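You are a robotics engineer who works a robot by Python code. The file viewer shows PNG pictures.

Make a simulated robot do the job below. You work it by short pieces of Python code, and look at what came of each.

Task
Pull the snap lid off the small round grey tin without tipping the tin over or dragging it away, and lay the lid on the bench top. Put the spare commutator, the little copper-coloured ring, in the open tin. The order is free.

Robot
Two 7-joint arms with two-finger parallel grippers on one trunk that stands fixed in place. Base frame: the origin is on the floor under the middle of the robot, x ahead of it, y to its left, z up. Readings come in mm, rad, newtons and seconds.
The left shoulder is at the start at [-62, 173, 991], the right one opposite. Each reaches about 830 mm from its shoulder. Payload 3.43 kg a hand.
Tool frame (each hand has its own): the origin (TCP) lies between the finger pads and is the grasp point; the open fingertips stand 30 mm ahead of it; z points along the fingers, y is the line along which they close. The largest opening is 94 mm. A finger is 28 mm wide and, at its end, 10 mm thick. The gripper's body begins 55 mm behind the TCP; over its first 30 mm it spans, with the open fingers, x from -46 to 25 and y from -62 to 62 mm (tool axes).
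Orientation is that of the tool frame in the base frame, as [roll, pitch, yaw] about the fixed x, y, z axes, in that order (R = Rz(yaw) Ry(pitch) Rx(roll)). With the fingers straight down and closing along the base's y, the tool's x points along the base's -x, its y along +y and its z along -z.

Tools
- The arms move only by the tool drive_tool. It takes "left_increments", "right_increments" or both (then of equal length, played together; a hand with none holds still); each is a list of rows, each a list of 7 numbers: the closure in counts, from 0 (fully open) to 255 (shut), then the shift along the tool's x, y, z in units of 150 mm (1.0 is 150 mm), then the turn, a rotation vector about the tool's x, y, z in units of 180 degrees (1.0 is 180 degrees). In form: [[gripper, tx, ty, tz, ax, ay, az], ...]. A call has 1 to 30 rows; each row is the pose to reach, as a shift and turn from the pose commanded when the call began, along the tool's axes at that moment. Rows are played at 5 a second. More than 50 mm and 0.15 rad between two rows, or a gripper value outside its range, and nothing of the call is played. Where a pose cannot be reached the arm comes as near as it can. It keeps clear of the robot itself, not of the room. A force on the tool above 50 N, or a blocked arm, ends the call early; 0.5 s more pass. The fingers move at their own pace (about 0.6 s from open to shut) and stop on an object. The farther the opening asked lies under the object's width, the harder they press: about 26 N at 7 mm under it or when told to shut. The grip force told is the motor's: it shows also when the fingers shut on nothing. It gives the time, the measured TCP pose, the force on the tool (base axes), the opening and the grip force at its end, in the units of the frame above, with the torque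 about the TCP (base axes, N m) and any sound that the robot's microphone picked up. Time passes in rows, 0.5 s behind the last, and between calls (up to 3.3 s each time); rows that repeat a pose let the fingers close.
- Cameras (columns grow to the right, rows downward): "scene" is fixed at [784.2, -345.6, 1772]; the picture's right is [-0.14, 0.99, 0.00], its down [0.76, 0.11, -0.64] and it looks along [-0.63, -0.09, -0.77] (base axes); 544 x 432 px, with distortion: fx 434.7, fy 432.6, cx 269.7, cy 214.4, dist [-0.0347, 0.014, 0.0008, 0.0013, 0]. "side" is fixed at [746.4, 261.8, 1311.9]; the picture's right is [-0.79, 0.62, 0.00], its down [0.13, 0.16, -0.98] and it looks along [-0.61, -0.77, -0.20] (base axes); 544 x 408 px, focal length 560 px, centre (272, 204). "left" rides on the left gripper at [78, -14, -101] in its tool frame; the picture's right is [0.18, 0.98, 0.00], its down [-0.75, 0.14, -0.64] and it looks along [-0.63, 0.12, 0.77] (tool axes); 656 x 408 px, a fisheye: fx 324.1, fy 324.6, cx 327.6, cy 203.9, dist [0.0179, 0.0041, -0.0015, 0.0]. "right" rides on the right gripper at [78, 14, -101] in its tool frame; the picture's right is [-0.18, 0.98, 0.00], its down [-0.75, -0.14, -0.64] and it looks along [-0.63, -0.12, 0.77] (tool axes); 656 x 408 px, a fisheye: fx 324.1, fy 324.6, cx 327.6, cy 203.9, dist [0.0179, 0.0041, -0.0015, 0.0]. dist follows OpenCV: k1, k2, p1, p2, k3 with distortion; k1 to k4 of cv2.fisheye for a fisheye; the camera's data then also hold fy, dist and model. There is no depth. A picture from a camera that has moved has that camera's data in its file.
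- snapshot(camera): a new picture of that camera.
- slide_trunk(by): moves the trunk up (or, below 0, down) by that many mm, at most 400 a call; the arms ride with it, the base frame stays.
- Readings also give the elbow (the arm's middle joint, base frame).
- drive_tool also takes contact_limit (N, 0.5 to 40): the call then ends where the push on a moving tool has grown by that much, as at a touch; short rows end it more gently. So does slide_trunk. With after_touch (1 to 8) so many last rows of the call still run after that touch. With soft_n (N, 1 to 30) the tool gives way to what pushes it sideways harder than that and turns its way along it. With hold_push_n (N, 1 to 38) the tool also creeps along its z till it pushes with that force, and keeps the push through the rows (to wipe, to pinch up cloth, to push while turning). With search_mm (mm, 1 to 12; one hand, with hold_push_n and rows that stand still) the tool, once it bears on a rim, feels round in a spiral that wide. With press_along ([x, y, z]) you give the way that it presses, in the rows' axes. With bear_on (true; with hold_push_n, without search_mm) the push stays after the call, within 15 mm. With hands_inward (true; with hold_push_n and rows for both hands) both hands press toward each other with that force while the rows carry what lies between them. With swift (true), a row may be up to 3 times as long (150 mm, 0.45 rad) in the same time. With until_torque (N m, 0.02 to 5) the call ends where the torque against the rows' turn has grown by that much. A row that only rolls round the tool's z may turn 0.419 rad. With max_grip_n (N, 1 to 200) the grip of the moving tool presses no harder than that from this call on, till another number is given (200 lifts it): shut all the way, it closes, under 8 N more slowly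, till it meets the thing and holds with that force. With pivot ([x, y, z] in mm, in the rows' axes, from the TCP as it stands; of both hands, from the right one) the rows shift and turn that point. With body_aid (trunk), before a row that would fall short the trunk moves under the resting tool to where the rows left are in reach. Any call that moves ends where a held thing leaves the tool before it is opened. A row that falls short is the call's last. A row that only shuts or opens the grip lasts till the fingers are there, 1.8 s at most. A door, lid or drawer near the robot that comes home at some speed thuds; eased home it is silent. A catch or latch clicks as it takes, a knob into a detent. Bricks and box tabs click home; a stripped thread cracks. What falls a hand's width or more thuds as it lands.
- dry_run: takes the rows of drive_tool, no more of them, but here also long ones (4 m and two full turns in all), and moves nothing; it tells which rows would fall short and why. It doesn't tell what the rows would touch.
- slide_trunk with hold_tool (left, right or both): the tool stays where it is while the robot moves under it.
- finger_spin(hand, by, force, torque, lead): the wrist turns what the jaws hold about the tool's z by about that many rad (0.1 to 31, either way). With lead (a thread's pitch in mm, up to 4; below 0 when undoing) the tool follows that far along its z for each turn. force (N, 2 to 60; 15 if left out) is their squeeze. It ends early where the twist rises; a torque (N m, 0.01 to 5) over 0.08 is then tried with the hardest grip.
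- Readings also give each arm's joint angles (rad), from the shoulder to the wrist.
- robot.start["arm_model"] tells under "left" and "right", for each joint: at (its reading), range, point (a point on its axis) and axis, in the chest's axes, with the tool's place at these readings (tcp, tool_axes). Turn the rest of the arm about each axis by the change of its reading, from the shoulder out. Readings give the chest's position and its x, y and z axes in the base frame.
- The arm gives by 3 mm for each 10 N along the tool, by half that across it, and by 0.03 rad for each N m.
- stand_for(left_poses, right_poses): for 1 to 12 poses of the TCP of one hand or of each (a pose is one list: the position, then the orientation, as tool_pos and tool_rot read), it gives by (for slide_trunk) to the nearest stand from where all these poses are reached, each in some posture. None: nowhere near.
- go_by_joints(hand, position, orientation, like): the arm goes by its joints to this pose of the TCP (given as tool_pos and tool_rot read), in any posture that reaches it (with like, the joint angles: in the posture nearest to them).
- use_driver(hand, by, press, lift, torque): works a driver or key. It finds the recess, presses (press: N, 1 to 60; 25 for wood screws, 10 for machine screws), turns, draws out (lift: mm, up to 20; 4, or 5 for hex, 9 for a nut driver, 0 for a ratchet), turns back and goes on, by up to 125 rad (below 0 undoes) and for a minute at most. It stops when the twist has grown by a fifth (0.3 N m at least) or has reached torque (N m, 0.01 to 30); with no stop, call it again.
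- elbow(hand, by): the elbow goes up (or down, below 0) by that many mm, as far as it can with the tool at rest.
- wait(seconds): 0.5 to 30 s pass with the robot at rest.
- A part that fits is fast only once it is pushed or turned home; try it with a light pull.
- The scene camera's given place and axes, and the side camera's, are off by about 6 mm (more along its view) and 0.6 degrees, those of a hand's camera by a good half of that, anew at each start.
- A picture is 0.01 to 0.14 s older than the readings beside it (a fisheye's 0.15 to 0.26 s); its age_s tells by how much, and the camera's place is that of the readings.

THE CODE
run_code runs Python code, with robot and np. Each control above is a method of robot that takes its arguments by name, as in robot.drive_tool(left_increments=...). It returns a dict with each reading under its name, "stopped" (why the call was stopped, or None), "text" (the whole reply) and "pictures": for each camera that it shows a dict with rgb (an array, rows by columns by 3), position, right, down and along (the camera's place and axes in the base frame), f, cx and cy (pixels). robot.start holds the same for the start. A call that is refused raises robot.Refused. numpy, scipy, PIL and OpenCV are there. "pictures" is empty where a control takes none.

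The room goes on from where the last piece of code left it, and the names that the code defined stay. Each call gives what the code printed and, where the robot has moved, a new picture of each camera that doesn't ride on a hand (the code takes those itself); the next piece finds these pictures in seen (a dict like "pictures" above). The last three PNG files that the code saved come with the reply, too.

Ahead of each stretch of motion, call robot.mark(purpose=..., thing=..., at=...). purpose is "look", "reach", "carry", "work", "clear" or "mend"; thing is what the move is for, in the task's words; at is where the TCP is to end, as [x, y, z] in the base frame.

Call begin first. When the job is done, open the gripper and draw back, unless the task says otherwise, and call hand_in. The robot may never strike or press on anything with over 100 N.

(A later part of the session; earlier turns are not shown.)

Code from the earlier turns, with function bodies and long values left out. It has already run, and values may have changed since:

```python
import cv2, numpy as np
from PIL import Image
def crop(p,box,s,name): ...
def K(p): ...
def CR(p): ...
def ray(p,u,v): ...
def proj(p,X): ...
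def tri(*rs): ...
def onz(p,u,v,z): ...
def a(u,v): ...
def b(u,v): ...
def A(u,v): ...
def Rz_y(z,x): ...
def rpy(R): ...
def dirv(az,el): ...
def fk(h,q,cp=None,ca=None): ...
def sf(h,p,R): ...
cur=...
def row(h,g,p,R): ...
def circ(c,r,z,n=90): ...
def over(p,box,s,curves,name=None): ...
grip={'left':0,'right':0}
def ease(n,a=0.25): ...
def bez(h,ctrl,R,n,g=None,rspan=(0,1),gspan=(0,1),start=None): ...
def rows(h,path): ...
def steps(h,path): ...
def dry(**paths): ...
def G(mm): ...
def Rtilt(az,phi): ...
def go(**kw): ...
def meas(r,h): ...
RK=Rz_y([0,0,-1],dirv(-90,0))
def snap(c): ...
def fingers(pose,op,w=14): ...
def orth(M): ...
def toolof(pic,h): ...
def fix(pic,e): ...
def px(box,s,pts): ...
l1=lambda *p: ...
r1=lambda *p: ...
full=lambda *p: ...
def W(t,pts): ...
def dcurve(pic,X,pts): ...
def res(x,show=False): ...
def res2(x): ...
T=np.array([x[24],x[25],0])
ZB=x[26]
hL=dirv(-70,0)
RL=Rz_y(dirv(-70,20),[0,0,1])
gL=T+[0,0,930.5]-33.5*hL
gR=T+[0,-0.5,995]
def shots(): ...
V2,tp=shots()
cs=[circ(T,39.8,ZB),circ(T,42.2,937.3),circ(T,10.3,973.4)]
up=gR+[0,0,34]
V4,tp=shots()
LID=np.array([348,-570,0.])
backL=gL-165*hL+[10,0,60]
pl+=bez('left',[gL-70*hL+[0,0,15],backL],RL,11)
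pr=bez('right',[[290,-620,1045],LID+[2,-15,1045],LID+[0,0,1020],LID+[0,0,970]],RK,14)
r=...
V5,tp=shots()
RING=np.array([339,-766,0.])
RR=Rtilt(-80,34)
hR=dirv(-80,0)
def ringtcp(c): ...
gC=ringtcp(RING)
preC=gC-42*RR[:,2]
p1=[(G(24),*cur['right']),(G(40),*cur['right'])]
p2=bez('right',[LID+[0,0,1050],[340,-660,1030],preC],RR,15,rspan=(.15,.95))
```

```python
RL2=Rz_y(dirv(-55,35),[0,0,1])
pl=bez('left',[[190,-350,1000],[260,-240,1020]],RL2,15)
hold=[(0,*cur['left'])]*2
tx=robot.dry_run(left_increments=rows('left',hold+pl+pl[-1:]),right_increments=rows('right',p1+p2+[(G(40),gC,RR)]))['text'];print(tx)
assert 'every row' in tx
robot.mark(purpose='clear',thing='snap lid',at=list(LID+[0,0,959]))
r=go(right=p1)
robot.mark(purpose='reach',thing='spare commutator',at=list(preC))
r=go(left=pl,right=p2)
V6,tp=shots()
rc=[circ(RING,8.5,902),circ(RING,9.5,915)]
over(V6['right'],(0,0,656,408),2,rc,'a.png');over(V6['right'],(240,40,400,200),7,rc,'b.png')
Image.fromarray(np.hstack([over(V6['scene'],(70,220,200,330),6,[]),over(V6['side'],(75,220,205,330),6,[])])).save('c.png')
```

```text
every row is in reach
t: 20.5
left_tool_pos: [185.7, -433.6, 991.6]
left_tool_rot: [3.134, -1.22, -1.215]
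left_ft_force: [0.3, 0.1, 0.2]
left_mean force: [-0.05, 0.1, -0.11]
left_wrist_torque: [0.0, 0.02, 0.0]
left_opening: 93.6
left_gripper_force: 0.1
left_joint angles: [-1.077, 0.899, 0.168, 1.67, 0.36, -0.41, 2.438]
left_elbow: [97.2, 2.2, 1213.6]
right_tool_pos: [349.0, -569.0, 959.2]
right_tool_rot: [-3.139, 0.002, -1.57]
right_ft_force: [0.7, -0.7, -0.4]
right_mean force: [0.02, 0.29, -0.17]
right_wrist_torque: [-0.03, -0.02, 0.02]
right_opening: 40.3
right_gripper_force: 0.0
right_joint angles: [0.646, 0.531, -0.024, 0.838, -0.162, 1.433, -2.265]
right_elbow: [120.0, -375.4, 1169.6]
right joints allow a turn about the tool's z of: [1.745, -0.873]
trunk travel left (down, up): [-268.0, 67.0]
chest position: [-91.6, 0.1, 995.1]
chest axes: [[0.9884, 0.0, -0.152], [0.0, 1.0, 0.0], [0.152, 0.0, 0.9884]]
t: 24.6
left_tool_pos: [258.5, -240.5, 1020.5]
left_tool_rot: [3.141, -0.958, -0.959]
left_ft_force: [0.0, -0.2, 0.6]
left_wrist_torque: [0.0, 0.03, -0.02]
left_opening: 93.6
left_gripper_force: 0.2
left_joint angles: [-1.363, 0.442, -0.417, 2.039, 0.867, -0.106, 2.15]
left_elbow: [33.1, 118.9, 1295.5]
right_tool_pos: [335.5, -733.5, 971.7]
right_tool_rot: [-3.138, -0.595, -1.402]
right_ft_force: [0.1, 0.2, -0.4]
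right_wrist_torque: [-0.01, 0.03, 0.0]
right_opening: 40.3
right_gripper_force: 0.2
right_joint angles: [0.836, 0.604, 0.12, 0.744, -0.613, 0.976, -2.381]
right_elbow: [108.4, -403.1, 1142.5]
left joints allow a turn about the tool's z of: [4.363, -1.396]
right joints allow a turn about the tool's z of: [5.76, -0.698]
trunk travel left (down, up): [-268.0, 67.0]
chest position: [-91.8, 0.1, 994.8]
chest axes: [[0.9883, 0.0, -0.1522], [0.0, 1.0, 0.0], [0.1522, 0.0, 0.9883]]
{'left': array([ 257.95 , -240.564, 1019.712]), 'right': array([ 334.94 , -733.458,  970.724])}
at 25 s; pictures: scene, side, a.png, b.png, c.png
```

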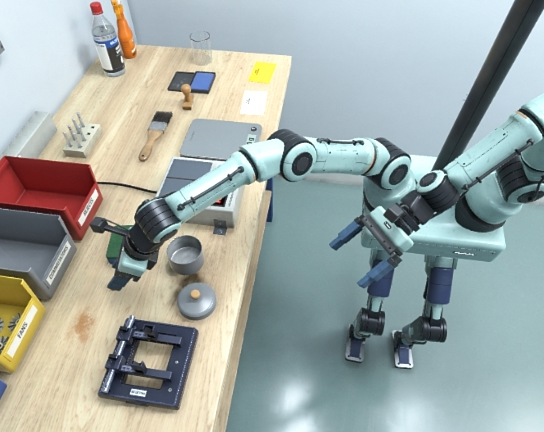

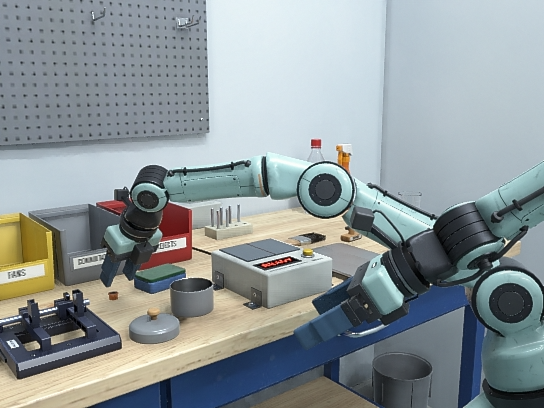

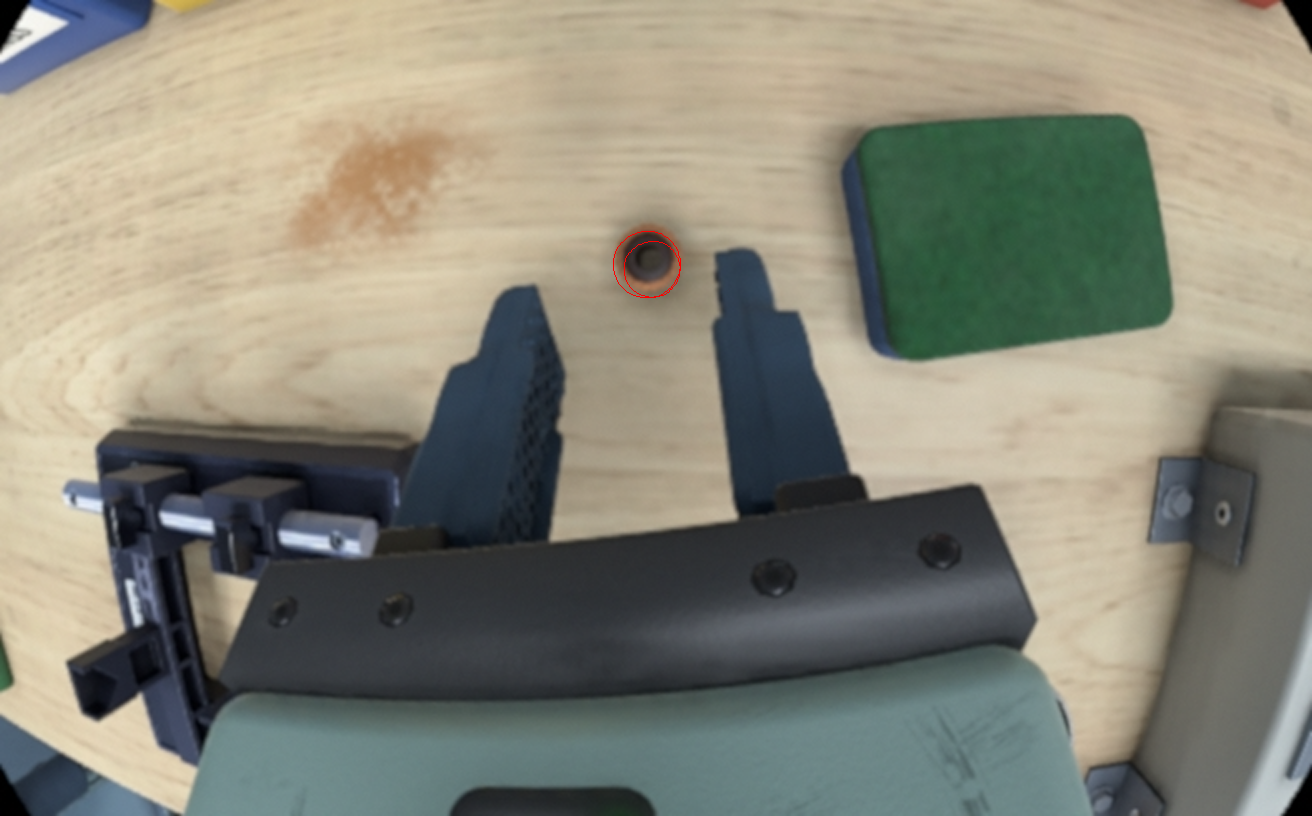

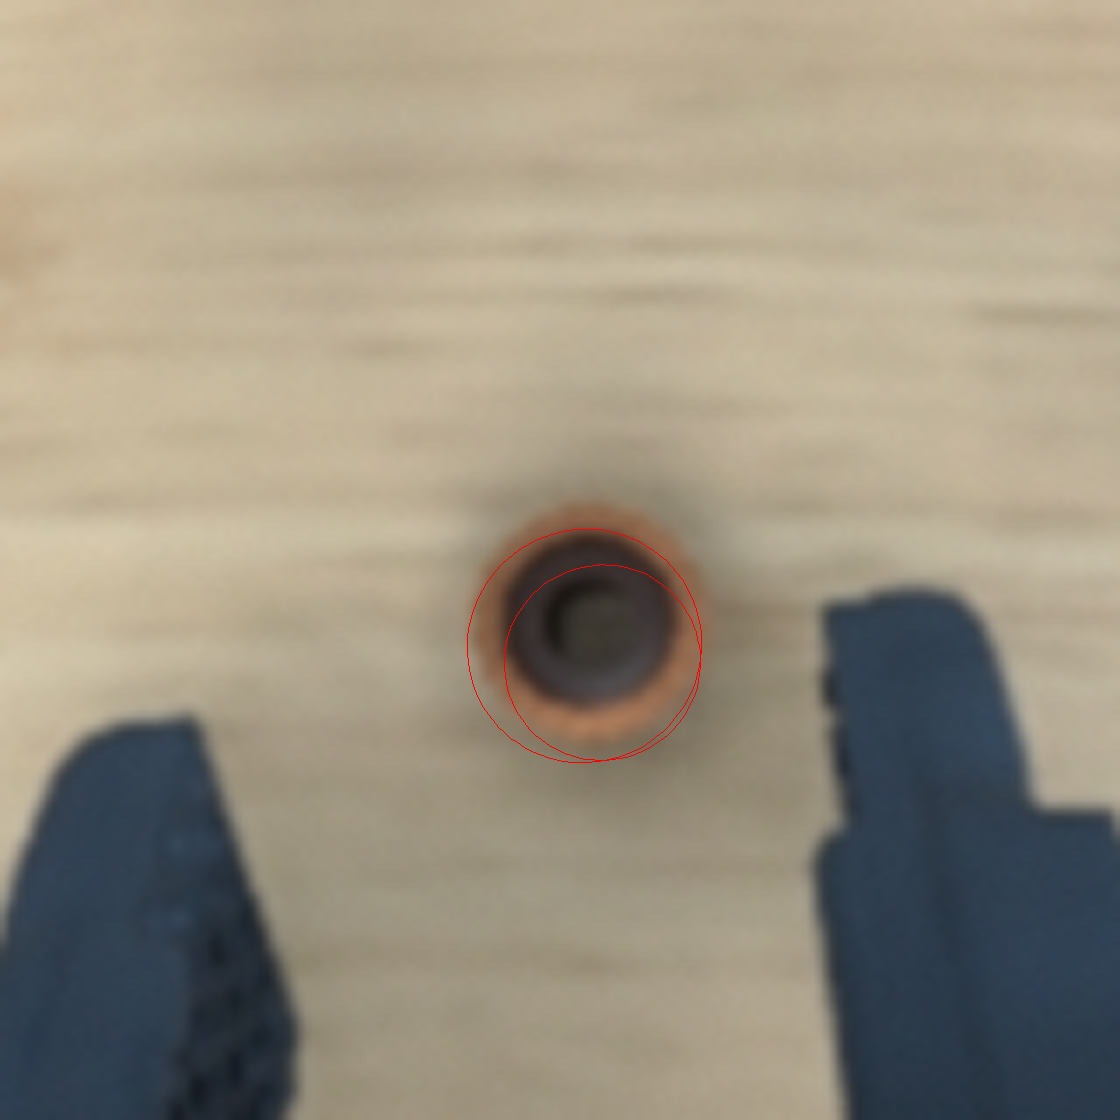

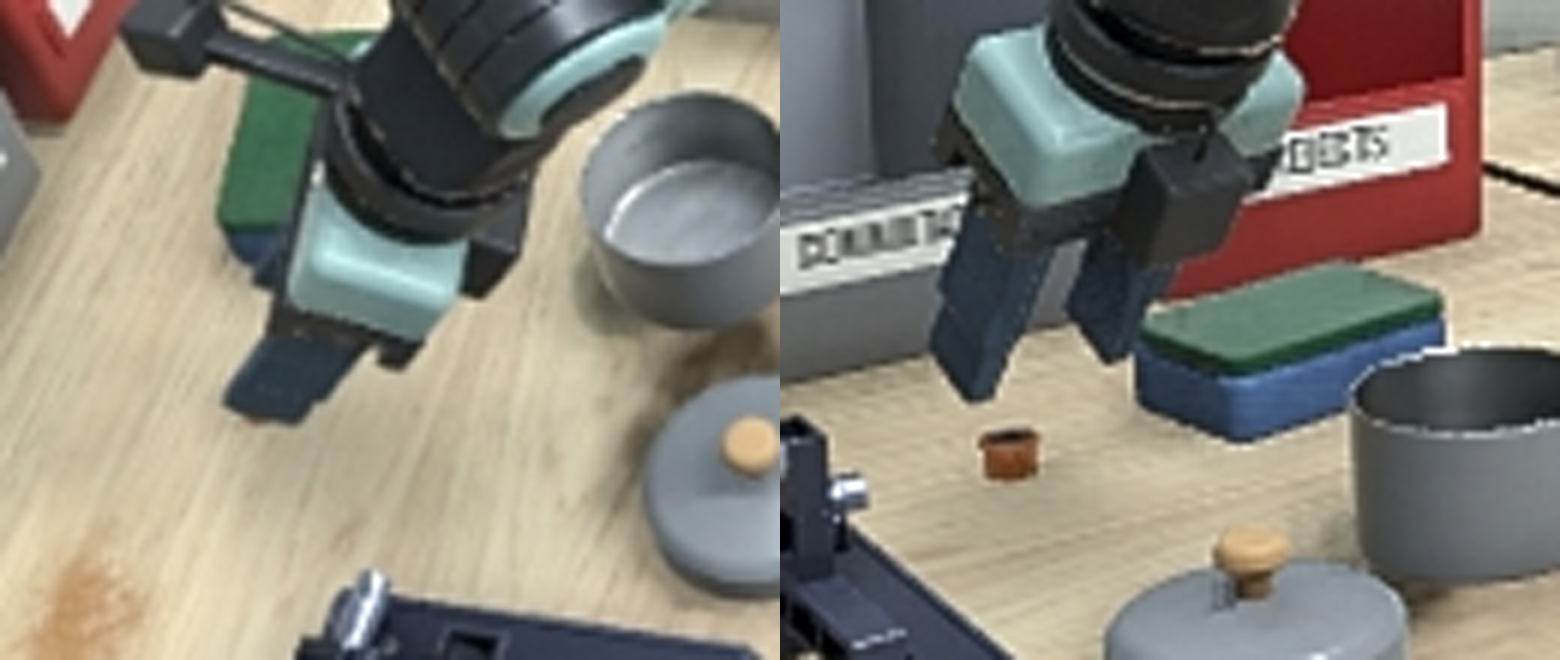

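```python
ra=ray(V6['right'],*px((240,40),7,[(589,620)])[0])
X,e=tri(ra,ray(V6['side'],*px((75,220),6,[(230,434)])[0]));print(X,e)
print('ring foot',tri((X*[1,1,0],np.array([0,0,1.])),ray(V6['side'],*px((75,220),6,[(231,472)])[0])))
c=onz(V6['right'],*px((240,40),7,[(589,620)])[0],914)
off=tp['right'][0]-cur['right'][0];print(c,off)
RING=(c-off*0.7)*[1,1,0]
gC=ringtcp(RING);print(gC)
robot.mark(purpose='reach',thing='spare commutator',at=list(gC))
r=go(right=bez('right',[gC],RR,7,g=G(34)),contact_limit=4)
if not r['stopped']:
    r=go(right=[(G(20),*cur['right']),(255,*cur['right'])],max_grip_n=14)
V7,tp=shots()
over(V7['right'],(220,80,420,260),6,[],'b.png')
Image.fromarray(np.hstack([over(V7['scene'],(70,220,200,330),6,[]),over(V7['side'],(75,220,205,330),6,[])])).save('c.png')
```

```text
[ 338.85  -768.38   911.598] [0.1, 0.1]
ring foot (array([ 338.961, -768.424,  898.217]), [0.1, 0.1])
[ 338.686 -768.142  914.   ] [ 1.494  1.044 -0.736]
[ 336.165 -760.504  936.641]
t: 27.0
left_tool_pos: [258.7, -240.6, 1020.6]
left_tool_rot: [-3.14, -0.958, -0.959]
left_ft_force: [0.4, -0.5, 0.7]
left_wrist_torque: [0.02, 0.0, 0.03]
left_opening: 93.6
left_gripper_force: 0.1
left_joint angles: [-1.363, 0.443, -0.417, 2.039, 0.869, -0.106, 2.149]
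left_elbow: [33.1, 118.9, 1295.5]
right_tool_pos: [336.5, -759.0, 937.1]
right_tool_rot: [-3.139, -0.595, -1.401]
right_ft_force: [0.3, 1.1, 0.0]
right_wrist_torque: [0.01, 0.01, 0.0]
right_opening: 34.2
right_gripper_force: 0.0
right_joint angles: [0.862, 0.764, 0.134, 0.532, -0.59, 1.002, -2.454]
right_elbow: [123.9, -416.3, 1096.9]
right joints allow a turn about the tool's z of: [5.585, -0.524]
trunk travel left (down, up): [-268.0, 67.0]
chest position: [-91.7, 0.1, 994.8]
chest axes: [[0.9883, 0.0, -0.1523], [0.0, 1.0, 0.0], [0.1523, 0.0, 0.9883]]
t: 28.4
left_tool_pos: [258.7, -240.6, 1020.6]
left_tool_rot: [-3.14, -0.958, -0.959]
left_ft_force: [0.8, 0.2, 0.3]
left_mean force: [0.14, 0.16, -0.16]
left_wrist_torque: [0.02, 0.01, 0.03]
left_opening: 93.6
left_gripper_force: 0.1
left_joint angles: [-1.363, 0.443, -0.417, 2.039, 0.869, -0.106, 2.149]
left_elbow: [33.1, 118.9, 1295.5]
right_tool_pos: [336.5, -759.0, 937.0]
right_tool_rot: [-3.139, -0.595, -1.401]
right_ft_force: [0.7, -0.1, -0.4]
right_mean force: [-0.14, -0.02, -0.09]
right_wrist_torque: [0.01, -0.03, 0.0]
right_opening: 17.5
right_gripper_force: 12.5
right_joint angles: [0.864, 0.764, 0.134, 0.532, -0.59, 1.002, -2.454]
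right_elbow: [123.9, -416.3, 1096.9]
right joints allow a turn about the tool's z of: [5.585, -0.524]
trunk travel left (down, up): [-268.0, 67.0]
chest position: [-91.7, 0.1, 994.8]
chest axes: [[0.9883, 0.0, -0.1523], [0.0, 1.0, 0.0], [0.1523, 0.0, 0.9883]]
{'left': array([ 258.034, -240.622, 1019.805]), 'right': array([ 338.464, -759.361,  935.604])}
at 28 s; pictures: scene, side, b.png, c.png
```

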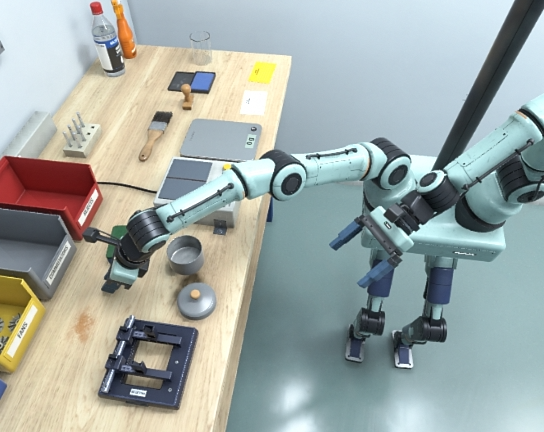

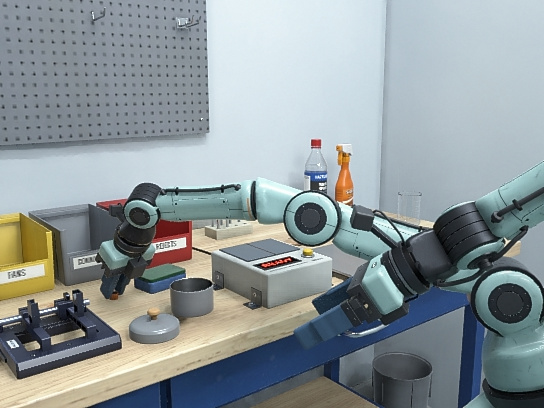

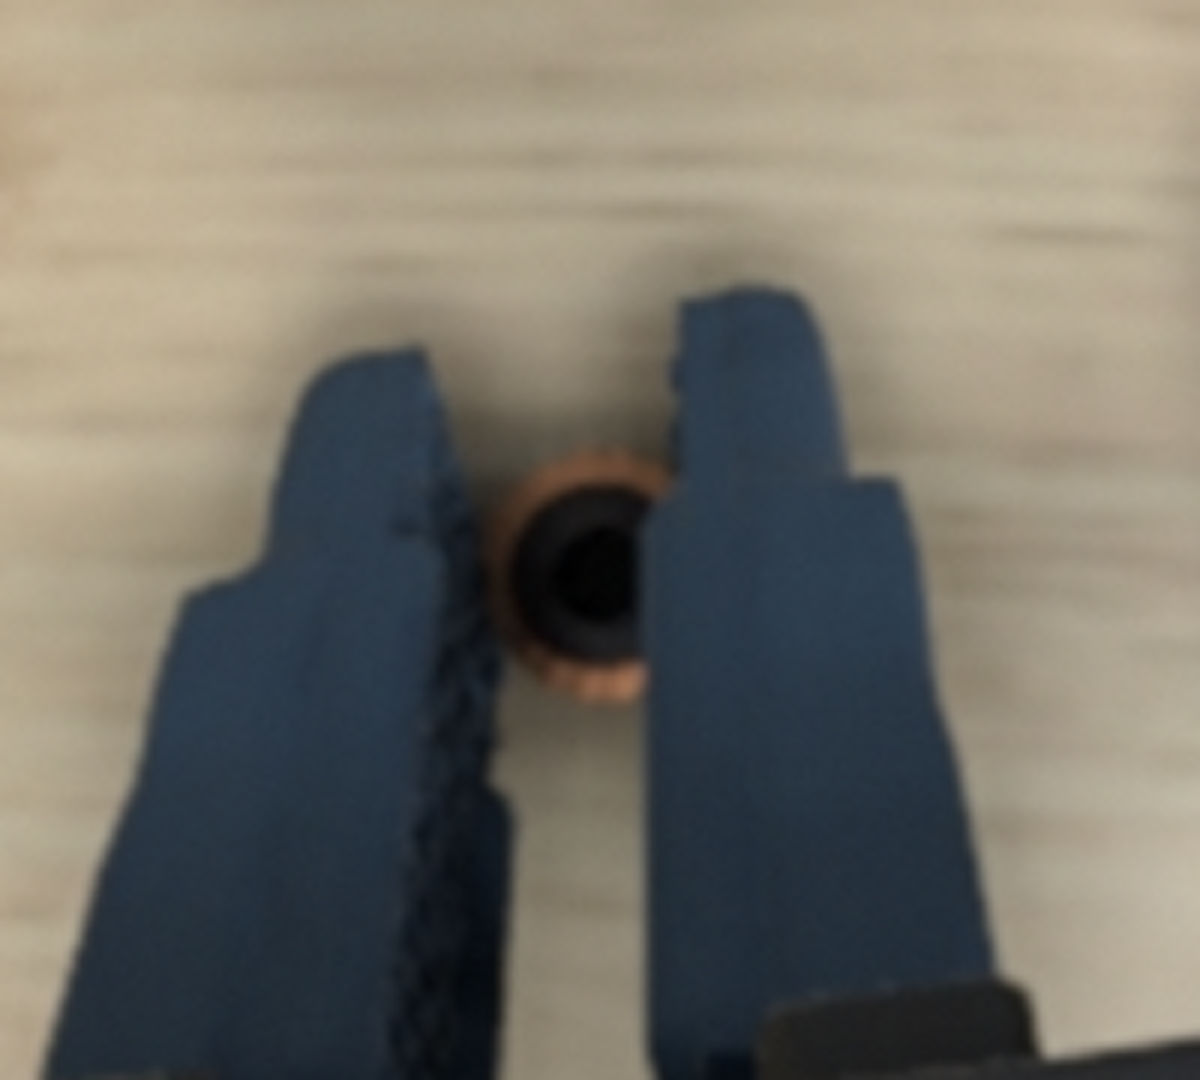

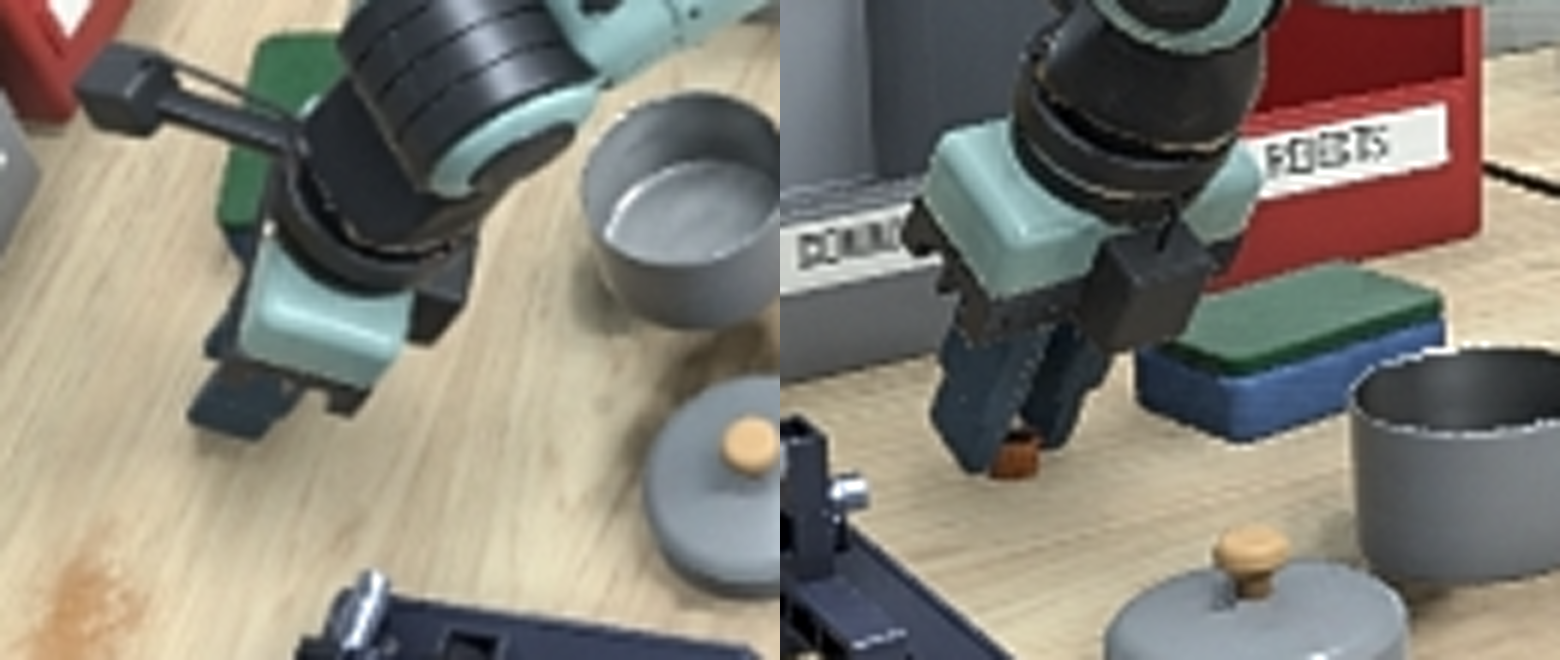

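```python
RP=Rtilt(-80,15)
def tintcp(z): return T+[-0.7,0,z]-3*hR-RP@np.array([-13,0,30])
hov=tintcp(970)
p=bez('right',[gC+[-8,35,80],hov+[8,-12,60],hov],RP,14,rspan=(.15,.95))
for q in p: print((q[1]+q[2]@np.array([-13,0,30])).round(),end=' ')
tx=robot.dry_run(right_increments=rows('right',p+[(255,tintcp(908),RP)]))['text'];print(tx,steps('right',p))
assert 'every row' in tx
robot.mark(purpose='carry',thing='spare commutator',at=list(tintcp(911)))
r=go(right=p)
V8,tp=shots()
ct=[circ(T,39.8,ZB),circ(T,39.5,953)]
over(V8['right'],(0,0,656,408),2,ct,'b.png')
Image.fromarray(np.hstack([over(V8['scene'],(100,200,230,310),6,ct),over(V8['side'],(105,220,235,330),6,ct)])).save('c.png')
```

```text
[ 337. -764.  909.] [ 335. -759.  919.] [ 331. -750.  934.] [ 323. -735.  952.] [ 313. -718.  967.] [ 302. -701.  980.] [ 291. -684.  989.] [ 279. -667.  995.] [ 268. -651.  997.] [ 258. -638.  995.] [ 251. -627.  988.] [ 246. -620.  980.] [ 245. -618.  973.] [ 244. -617.  970.] every row is in reach (np.float64(23.9), 0.038)
t: 30.3
left_tool_pos: [258.6, -240.6, 1020.6]
left_tool_rot: [-3.14, -0.958, -0.959]
left_ft_force: [0.2, 0.1, 0.8]
left_wrist_torque: [-0.02, -0.03, 0.0]
left_opening: 93.6
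left_gripper_force: 0.1
left_joint angles: [-1.363, 0.443, -0.417, 2.039, 0.869, -0.106, 2.149]
left_elbow: [33.1, 118.9, 1295.5]
right_tool_pos: [286.6, -673.5, 1025.4]
right_tool_rot: [-3.134, -0.434, -1.398]
right_ft_force: [-0.1, 0.6, -0.3]
right_wrist_torque: [0.0, -0.01, 0.02]
right_opening: 0.1
right_gripper_force: 0.1
right_joint angles: [0.904, 0.333, 0.176, 1.012, -0.473, 1.098, -2.449]
right_elbow: [61.2, -373.2, 1215.7]
right joints allow a turn about the tool's z of: [5.76, -0.524]
trunk travel left (down, up): [-268.0, 67.0]
chest position: [-91.8, 0.1, 994.8]
chest axes: [[0.9883, 0.0, -0.1522], [0.0, 1.0, 0.0], [0.1522, 0.0, 0.9883]]
stopped in row 8 (right hand): the held thing left the tool; the commanded pose is now the measured one
{'left': array([ 258.026, -240.624, 1019.805]), 'right': array([ 287.247, -674.842, 1024.692])}
at 30 s; pictures: scene, side, b.png, c.png
```

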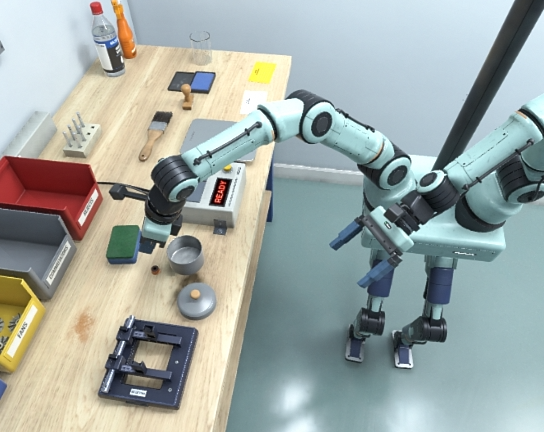

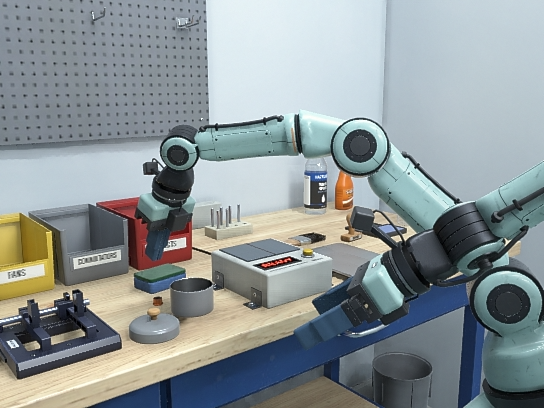

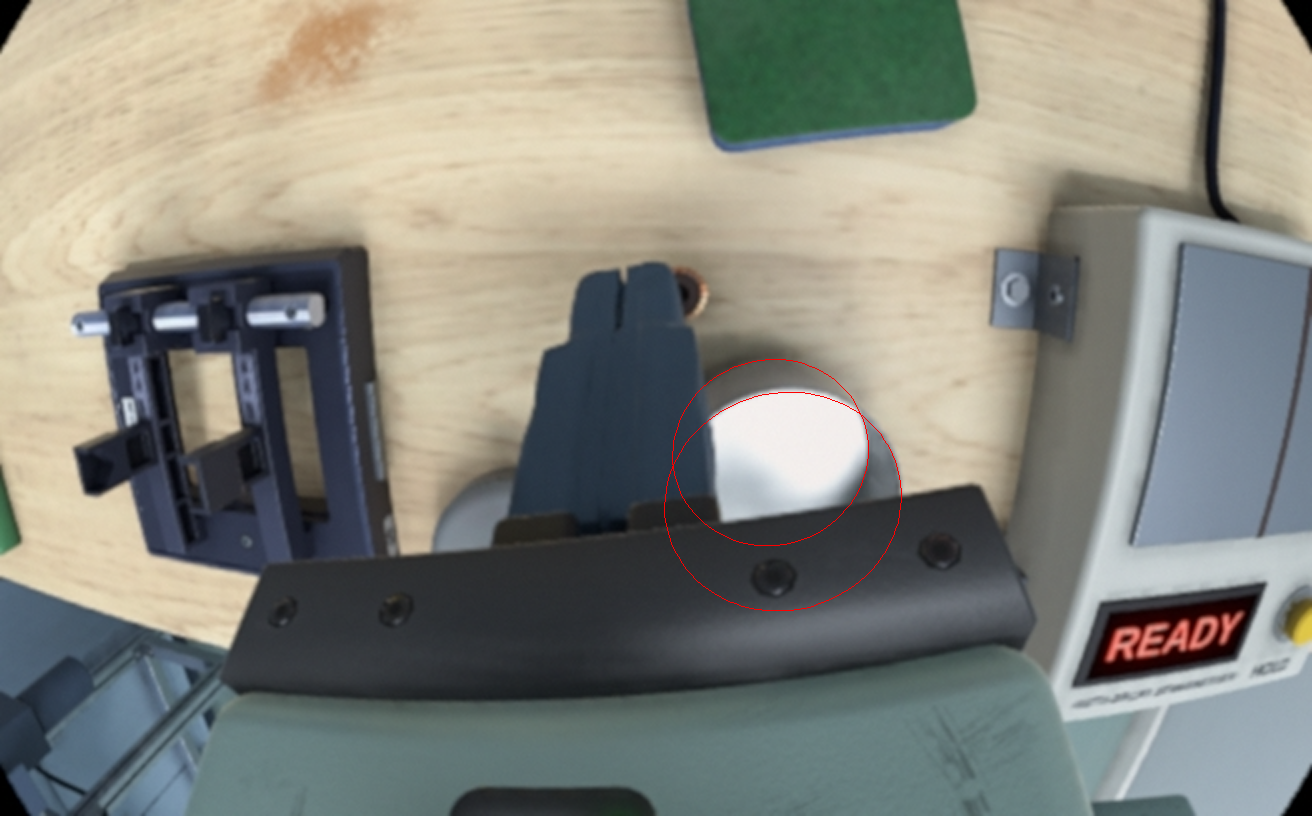

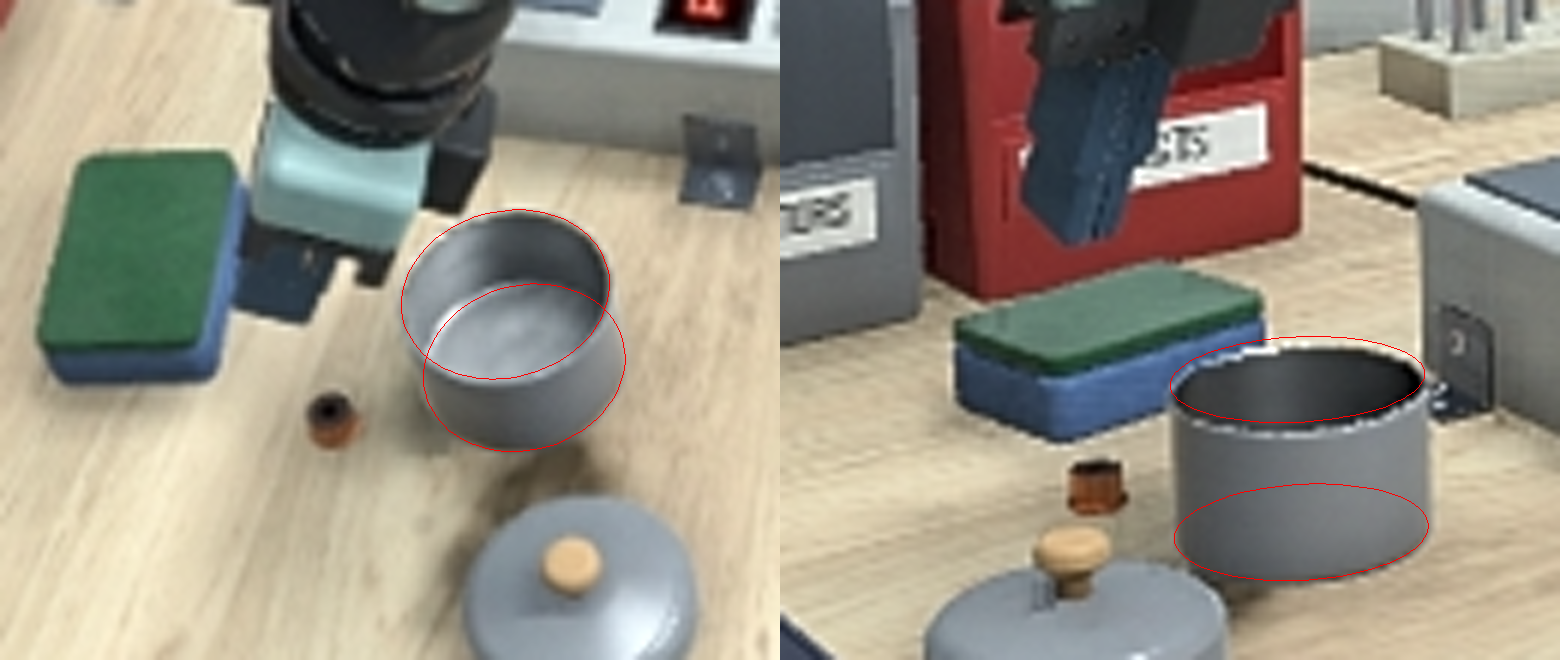

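```python
rs_=ray(V8['scene'],*px((100,200),6,[(330,410)])[0]);rd_=ray(V8['side'],*px((105,220),6,[(1096-780,466)])[0])
X,e=tri(rs_,rd_);print(X,e)
print(tri(rs_,rd_,ray(V8['right'],*full((683,293))[0])))
print('old ring by the same two',tri(ray(V8['scene'],*a(182,597)),ray(V8['side'],*b(146,381))))
print('flange',onz(V8['right'],*full((708,293))[0],902),onz(V8['right'],*full((683,267))[0],902))
print('bracket',tri(ray(V6['right'],*full((1160,457))[0]),ray(V8['right'],*full((995,249))[0]),ray(V2['left'],*full((971,262))[0])))
print('bracket',tri(ray(V6['right'],*full((1148,541))[0]),ray(V8['right'],*full((991,325))[0]),ray(V2['left'],*full((962,322))[0])))
print('jig foot',tri(ray(V5['right'],*full((439,352))[0]),ray(V4['right'],*full((328,392))[0]),ray(V2['left'],*full((68,280))[0])))
over(V8['right'],(300,110,380,190),10,[circ(X,9.5,902),circ(X,8,914)],'a.png')
f7=fingers(meas({'right_tool_pos':[337.3,-759.3,936.4],'right_tool_rot':[-3.139,-0.595,-1.401]},'right'),17.5,13)
over(V7['side'],(92,270,132,310),22,f7,'b.png');
```

```text
[ 283.206 -685.709  912.442] [0.0, 0.0]
(array([ 282.469, -685.66 ,  912.149]), [0.6, 0.7, 1.2])
old ring by the same two (array([ 339.198, -767.828,  911.244]), [0.0, 0.0])
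flange [ 272.364 -684.316  902.   ] [ 281.93  -693.988  902.   ]
bracket (array([ 159.378, -709.693,  901.848]), [2.6, 2.6, 1.1])
bracket (array([ 158.827, -679.205,  900.99 ]), [2.4, 2.7, 0.7])
jig foot (array([ 413.978, -551.689,  901.466]), [0.5, 1.5, 1.5])
at 30 s; pictures: a.png, b.png
```

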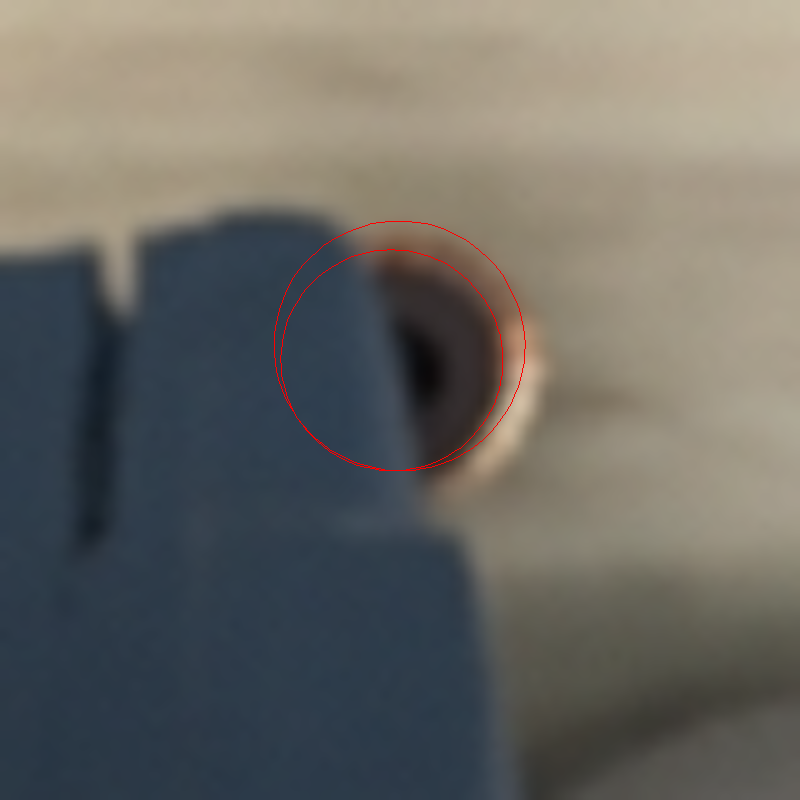

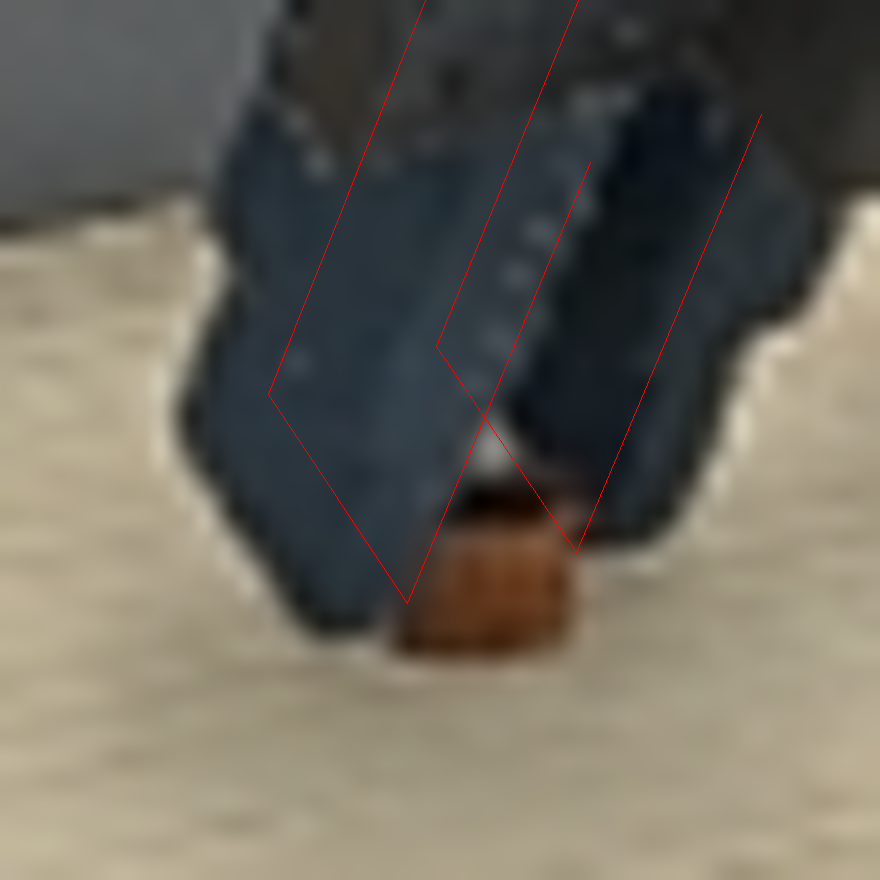

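```python
cur['right']=((cur['right'][0]+tp['right'][0])/2,cur['right'][1])
RING=np.array([282.4,-685.7,0]);RQ=Rtilt(-80,7)
def midtcp(c,zlow): return c+[0,0,zlow+13*np.sin(np.radians(7))]+1.5*hR-RQ@np.array([0,0,30])
gC=midtcp(RING,901);preC=gC+[0,0,24]
p=bez('right',[preC+[0,0,40],preC],RQ,8,g=G(36),gspan=(0,.45),rspan=(0,.9))
tx=robot.dry_run(right_increments=rows('right',p+[(G(36),gC,RQ),(255,gC+[0,0,45],RQ),(255,gC+[-8,15,75],RQ),(255,midtcp(T,975),RQ),(255,midtcp(T,903),RQ)]))['text'];print(tx,steps('right',p))
assert 'every row' in tx
robot.mark(purpose='mend',thing='spare commutator',at=list(gC))
r=go(right=p,max_grip_n=200)
V9,tp=shots()
rc=[circ(RING,9.5,901),circ(RING,8,912)]
over(V9['right'],(240,60,400,220),7,rc+fingers(tp['right'],r['right_opening'],13),'b.png')
Image.fromarray(np.hstack([over(V9['scene'],(100,200,230,310),6,[]),over(V9['side'],(105,220,235,330),6,[])])).save('c.png')
print(cur['right'][0])
```

```text
every row is in reach (np.float64(12.0), 0.056)
t: 32.4
left_tool_pos: [258.7, -240.6, 1020.6]
left_tool_rot: [-3.14, -0.958, -0.959]
left_ft_force: [-0.6, -0.1, 0.4]
left_wrist_torque: [-0.02, 0.01, -0.02]
left_opening: 93.6
left_gripper_force: 0.0
left_joint angles: [-1.363, 0.443, -0.417, 2.039, 0.869, -0.106, 2.149]
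left_elbow: [33.1, 118.9, 1295.5]
right_tool_pos: [282.1, -682.9, 955.8]
right_tool_rot: [-3.141, -0.118, -1.399]
right_ft_force: [-0.2, 0.2, -0.1]
right_wrist_torque: [0.0, 0.01, 0.01]
right_opening: 36.1
right_gripper_force: 0.1
right_joint angles: [0.96, 0.668, 0.223, 0.541, -0.319, 1.473, -2.627]
right_elbow: [96.7, -421.6, 1123.8]
right joints allow a turn about the tool's z of: [5.76, -0.349]
trunk travel left (down, up): [-268.0, 67.0]
chest position: [-91.7, 0.1, 994.8]
chest axes: [[0.9883, 0.0, -0.1523], [0.0, 1.0, 0.0], [0.1523, 0.0, 0.9883]]
{'left': array([ 258.034, -240.622, 1019.805]), 'right': array([ 280.826, -684.029,  955.601])}
[ 282.026 -683.577  956.361]
at 32 s; pictures: scene, side, b.png, c.png
```

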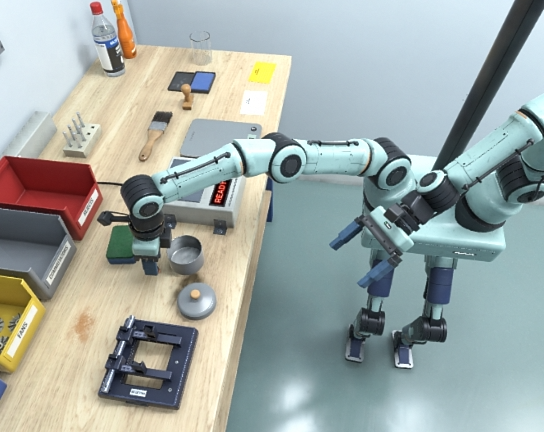

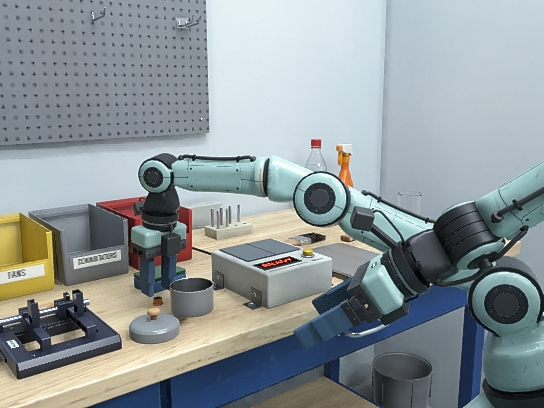

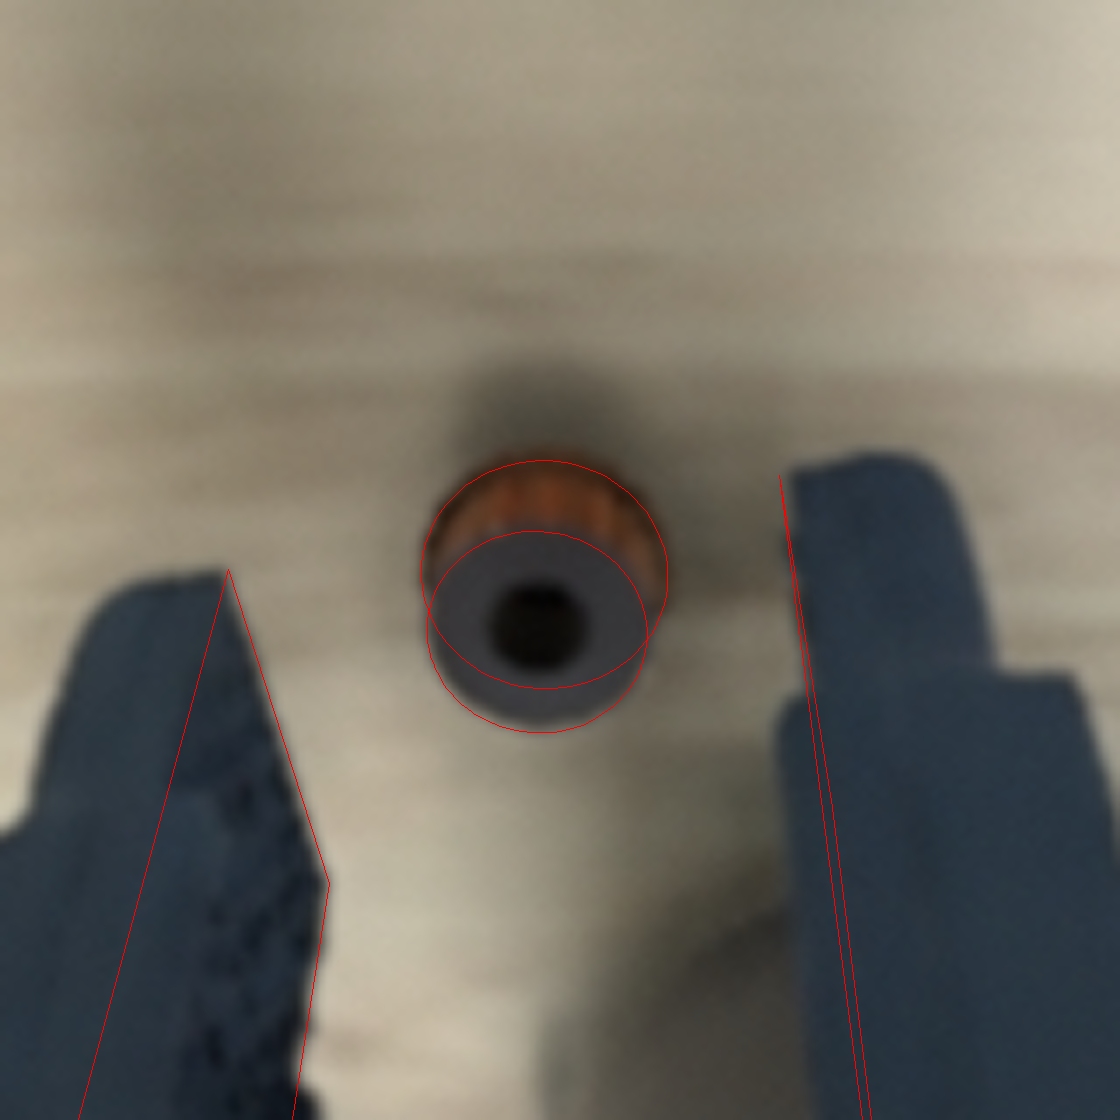

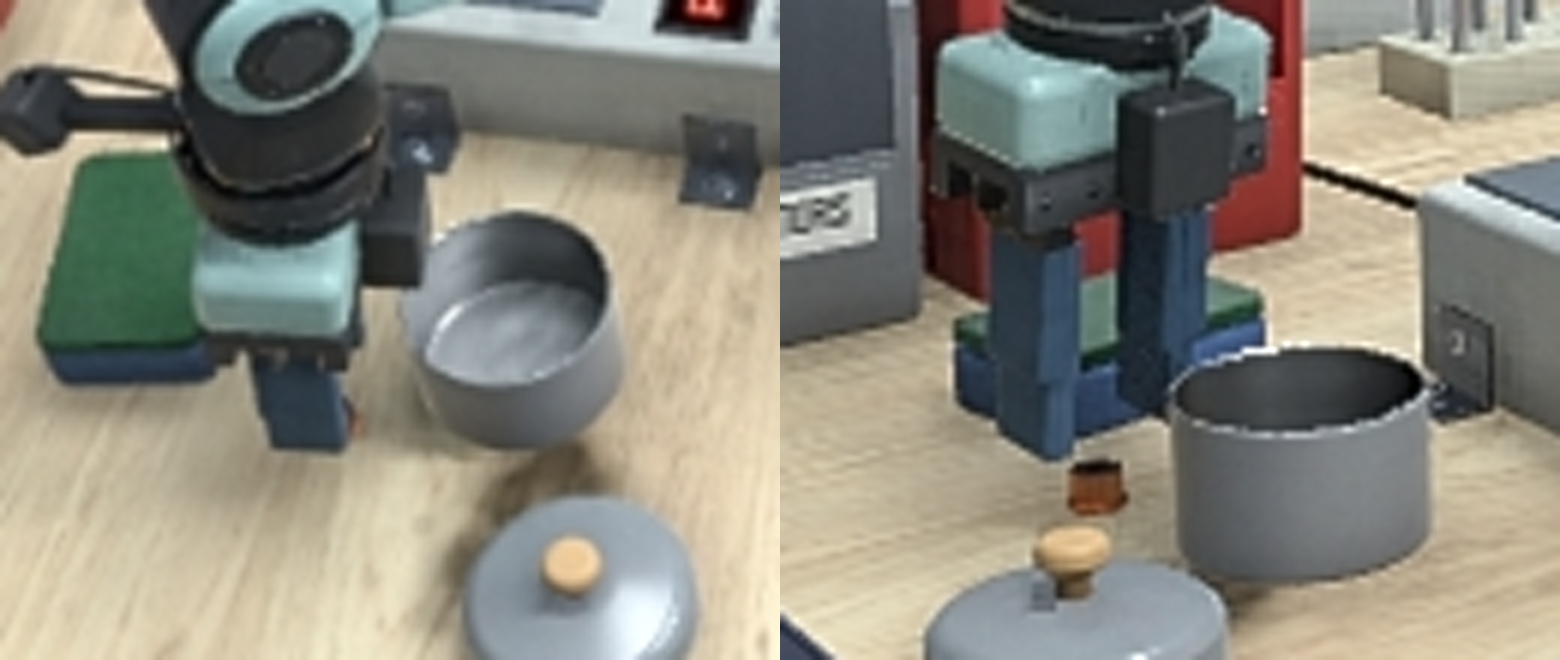

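```python
gC=gC+[0.6,0,0.3]
r=go(right=bez('right',[gC],RQ,6,g=G(30)),contact_limit=3)
if r['stopped']: cur['right']=(np.r_[gC[:2],r['right_tool_pos'][2]],RQ);gC=cur['right'][0]+[0,0,1]
r=go(right=[(G(20),gC,RQ),(G(14),gC,RQ),(G(9),gC,RQ)])
V10,tp=shots()
over(V10['right'],(220,80,420,260),6,[],'b.png')
Image.fromarray(np.hstack([over(V10['scene'],(125,235,190,290),12,[]),over(V10['side'],(125,265,190,320),12,[])])).save('c.png')
```

```text
t: 34.3
left_tool_pos: [258.7, -240.6, 1020.6]
left_tool_rot: [-3.14, -0.958, -0.959]
left_ft_force: [-0.3, -0.1, 0.4]
left_wrist_torque: [0.02, 0.02, 0.0]
left_opening: 93.6
left_gripper_force: 0.1
left_joint angles: [-1.363, 0.443, -0.417, 2.039, 0.869, -0.106, 2.149]
left_elbow: [33.1, 118.9, 1295.5]
right_tool_pos: [283.4, -683.6, 931.5]
right_tool_rot: [-3.141, -0.118, -1.399]
right_ft_force: [-0.1, 0.4, 0.1]
right_wrist_torque: [-0.01, 0.0, -0.05]
right_opening: 30.2
right_gripper_force: 0.0
right_joint angles: [0.974, 0.654, 0.222, 0.651, -0.316, 1.381, -2.608]
right_elbow: [91.5, -424.0, 1125.9]
right joints allow a turn about the tool's z of: [5.76, -0.349]
trunk travel left (down, up): [-268.0, 67.0]
chest position: [-91.7, 0.1, 994.8]
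chest axes: [[0.9883, 0.0, -0.1523], [0.0, 1.0, 0.0], [0.1523, 0.0, 0.9883]]
t: 35.3
left_tool_pos: [258.6, -240.6, 1020.6]
left_tool_rot: [-3.14, -0.958, -0.959]
left_ft_force: [0.3, 0.6, -0.3]
left_mean force: [-0.09, -0.02, 0.15]
left_wrist_torque: [-0.01, 0.0, -0.03]
left_opening: 93.6
left_gripper_force: 0.0
left_joint angles: [-1.363, 0.443, -0.417, 2.039, 0.869, -0.106, 2.149]
left_elbow: [33.1, 118.9, 1295.5]
right_tool_pos: [283.5, -683.5, 931.5]
right_tool_rot: [-3.141, -0.118, -1.399]
right_ft_force: [0.1, 0.3, 0.6]
right_mean force: [0.19, -0.15, 0.16]
right_wrist_torque: [0.0, 0.03, 0.0]
right_opening: 17.7
right_gripper_force: 24.9
right_joint angles: [0.974, 0.654, 0.222, 0.651, -0.316, 1.381, -2.608]
right_elbow: [91.5, -424.0, 1125.9]
right joints allow a turn about the tool's z of: [5.76, -0.349]
trunk travel left (down, up): [-268.0, 67.0]
chest position: [-91.7, 0.1, 994.8]
chest axes: [[0.9883, 0.0, -0.1523], [0.0, 1.0, 0.0], [0.1523, 0.0, 0.9883]]
{'left': array([ 258.034, -240.622, 1019.805]), 'right': array([ 283.186, -683.324,  931.864])}
at 35 s; pictures: scene, side, b.png, c.png
```

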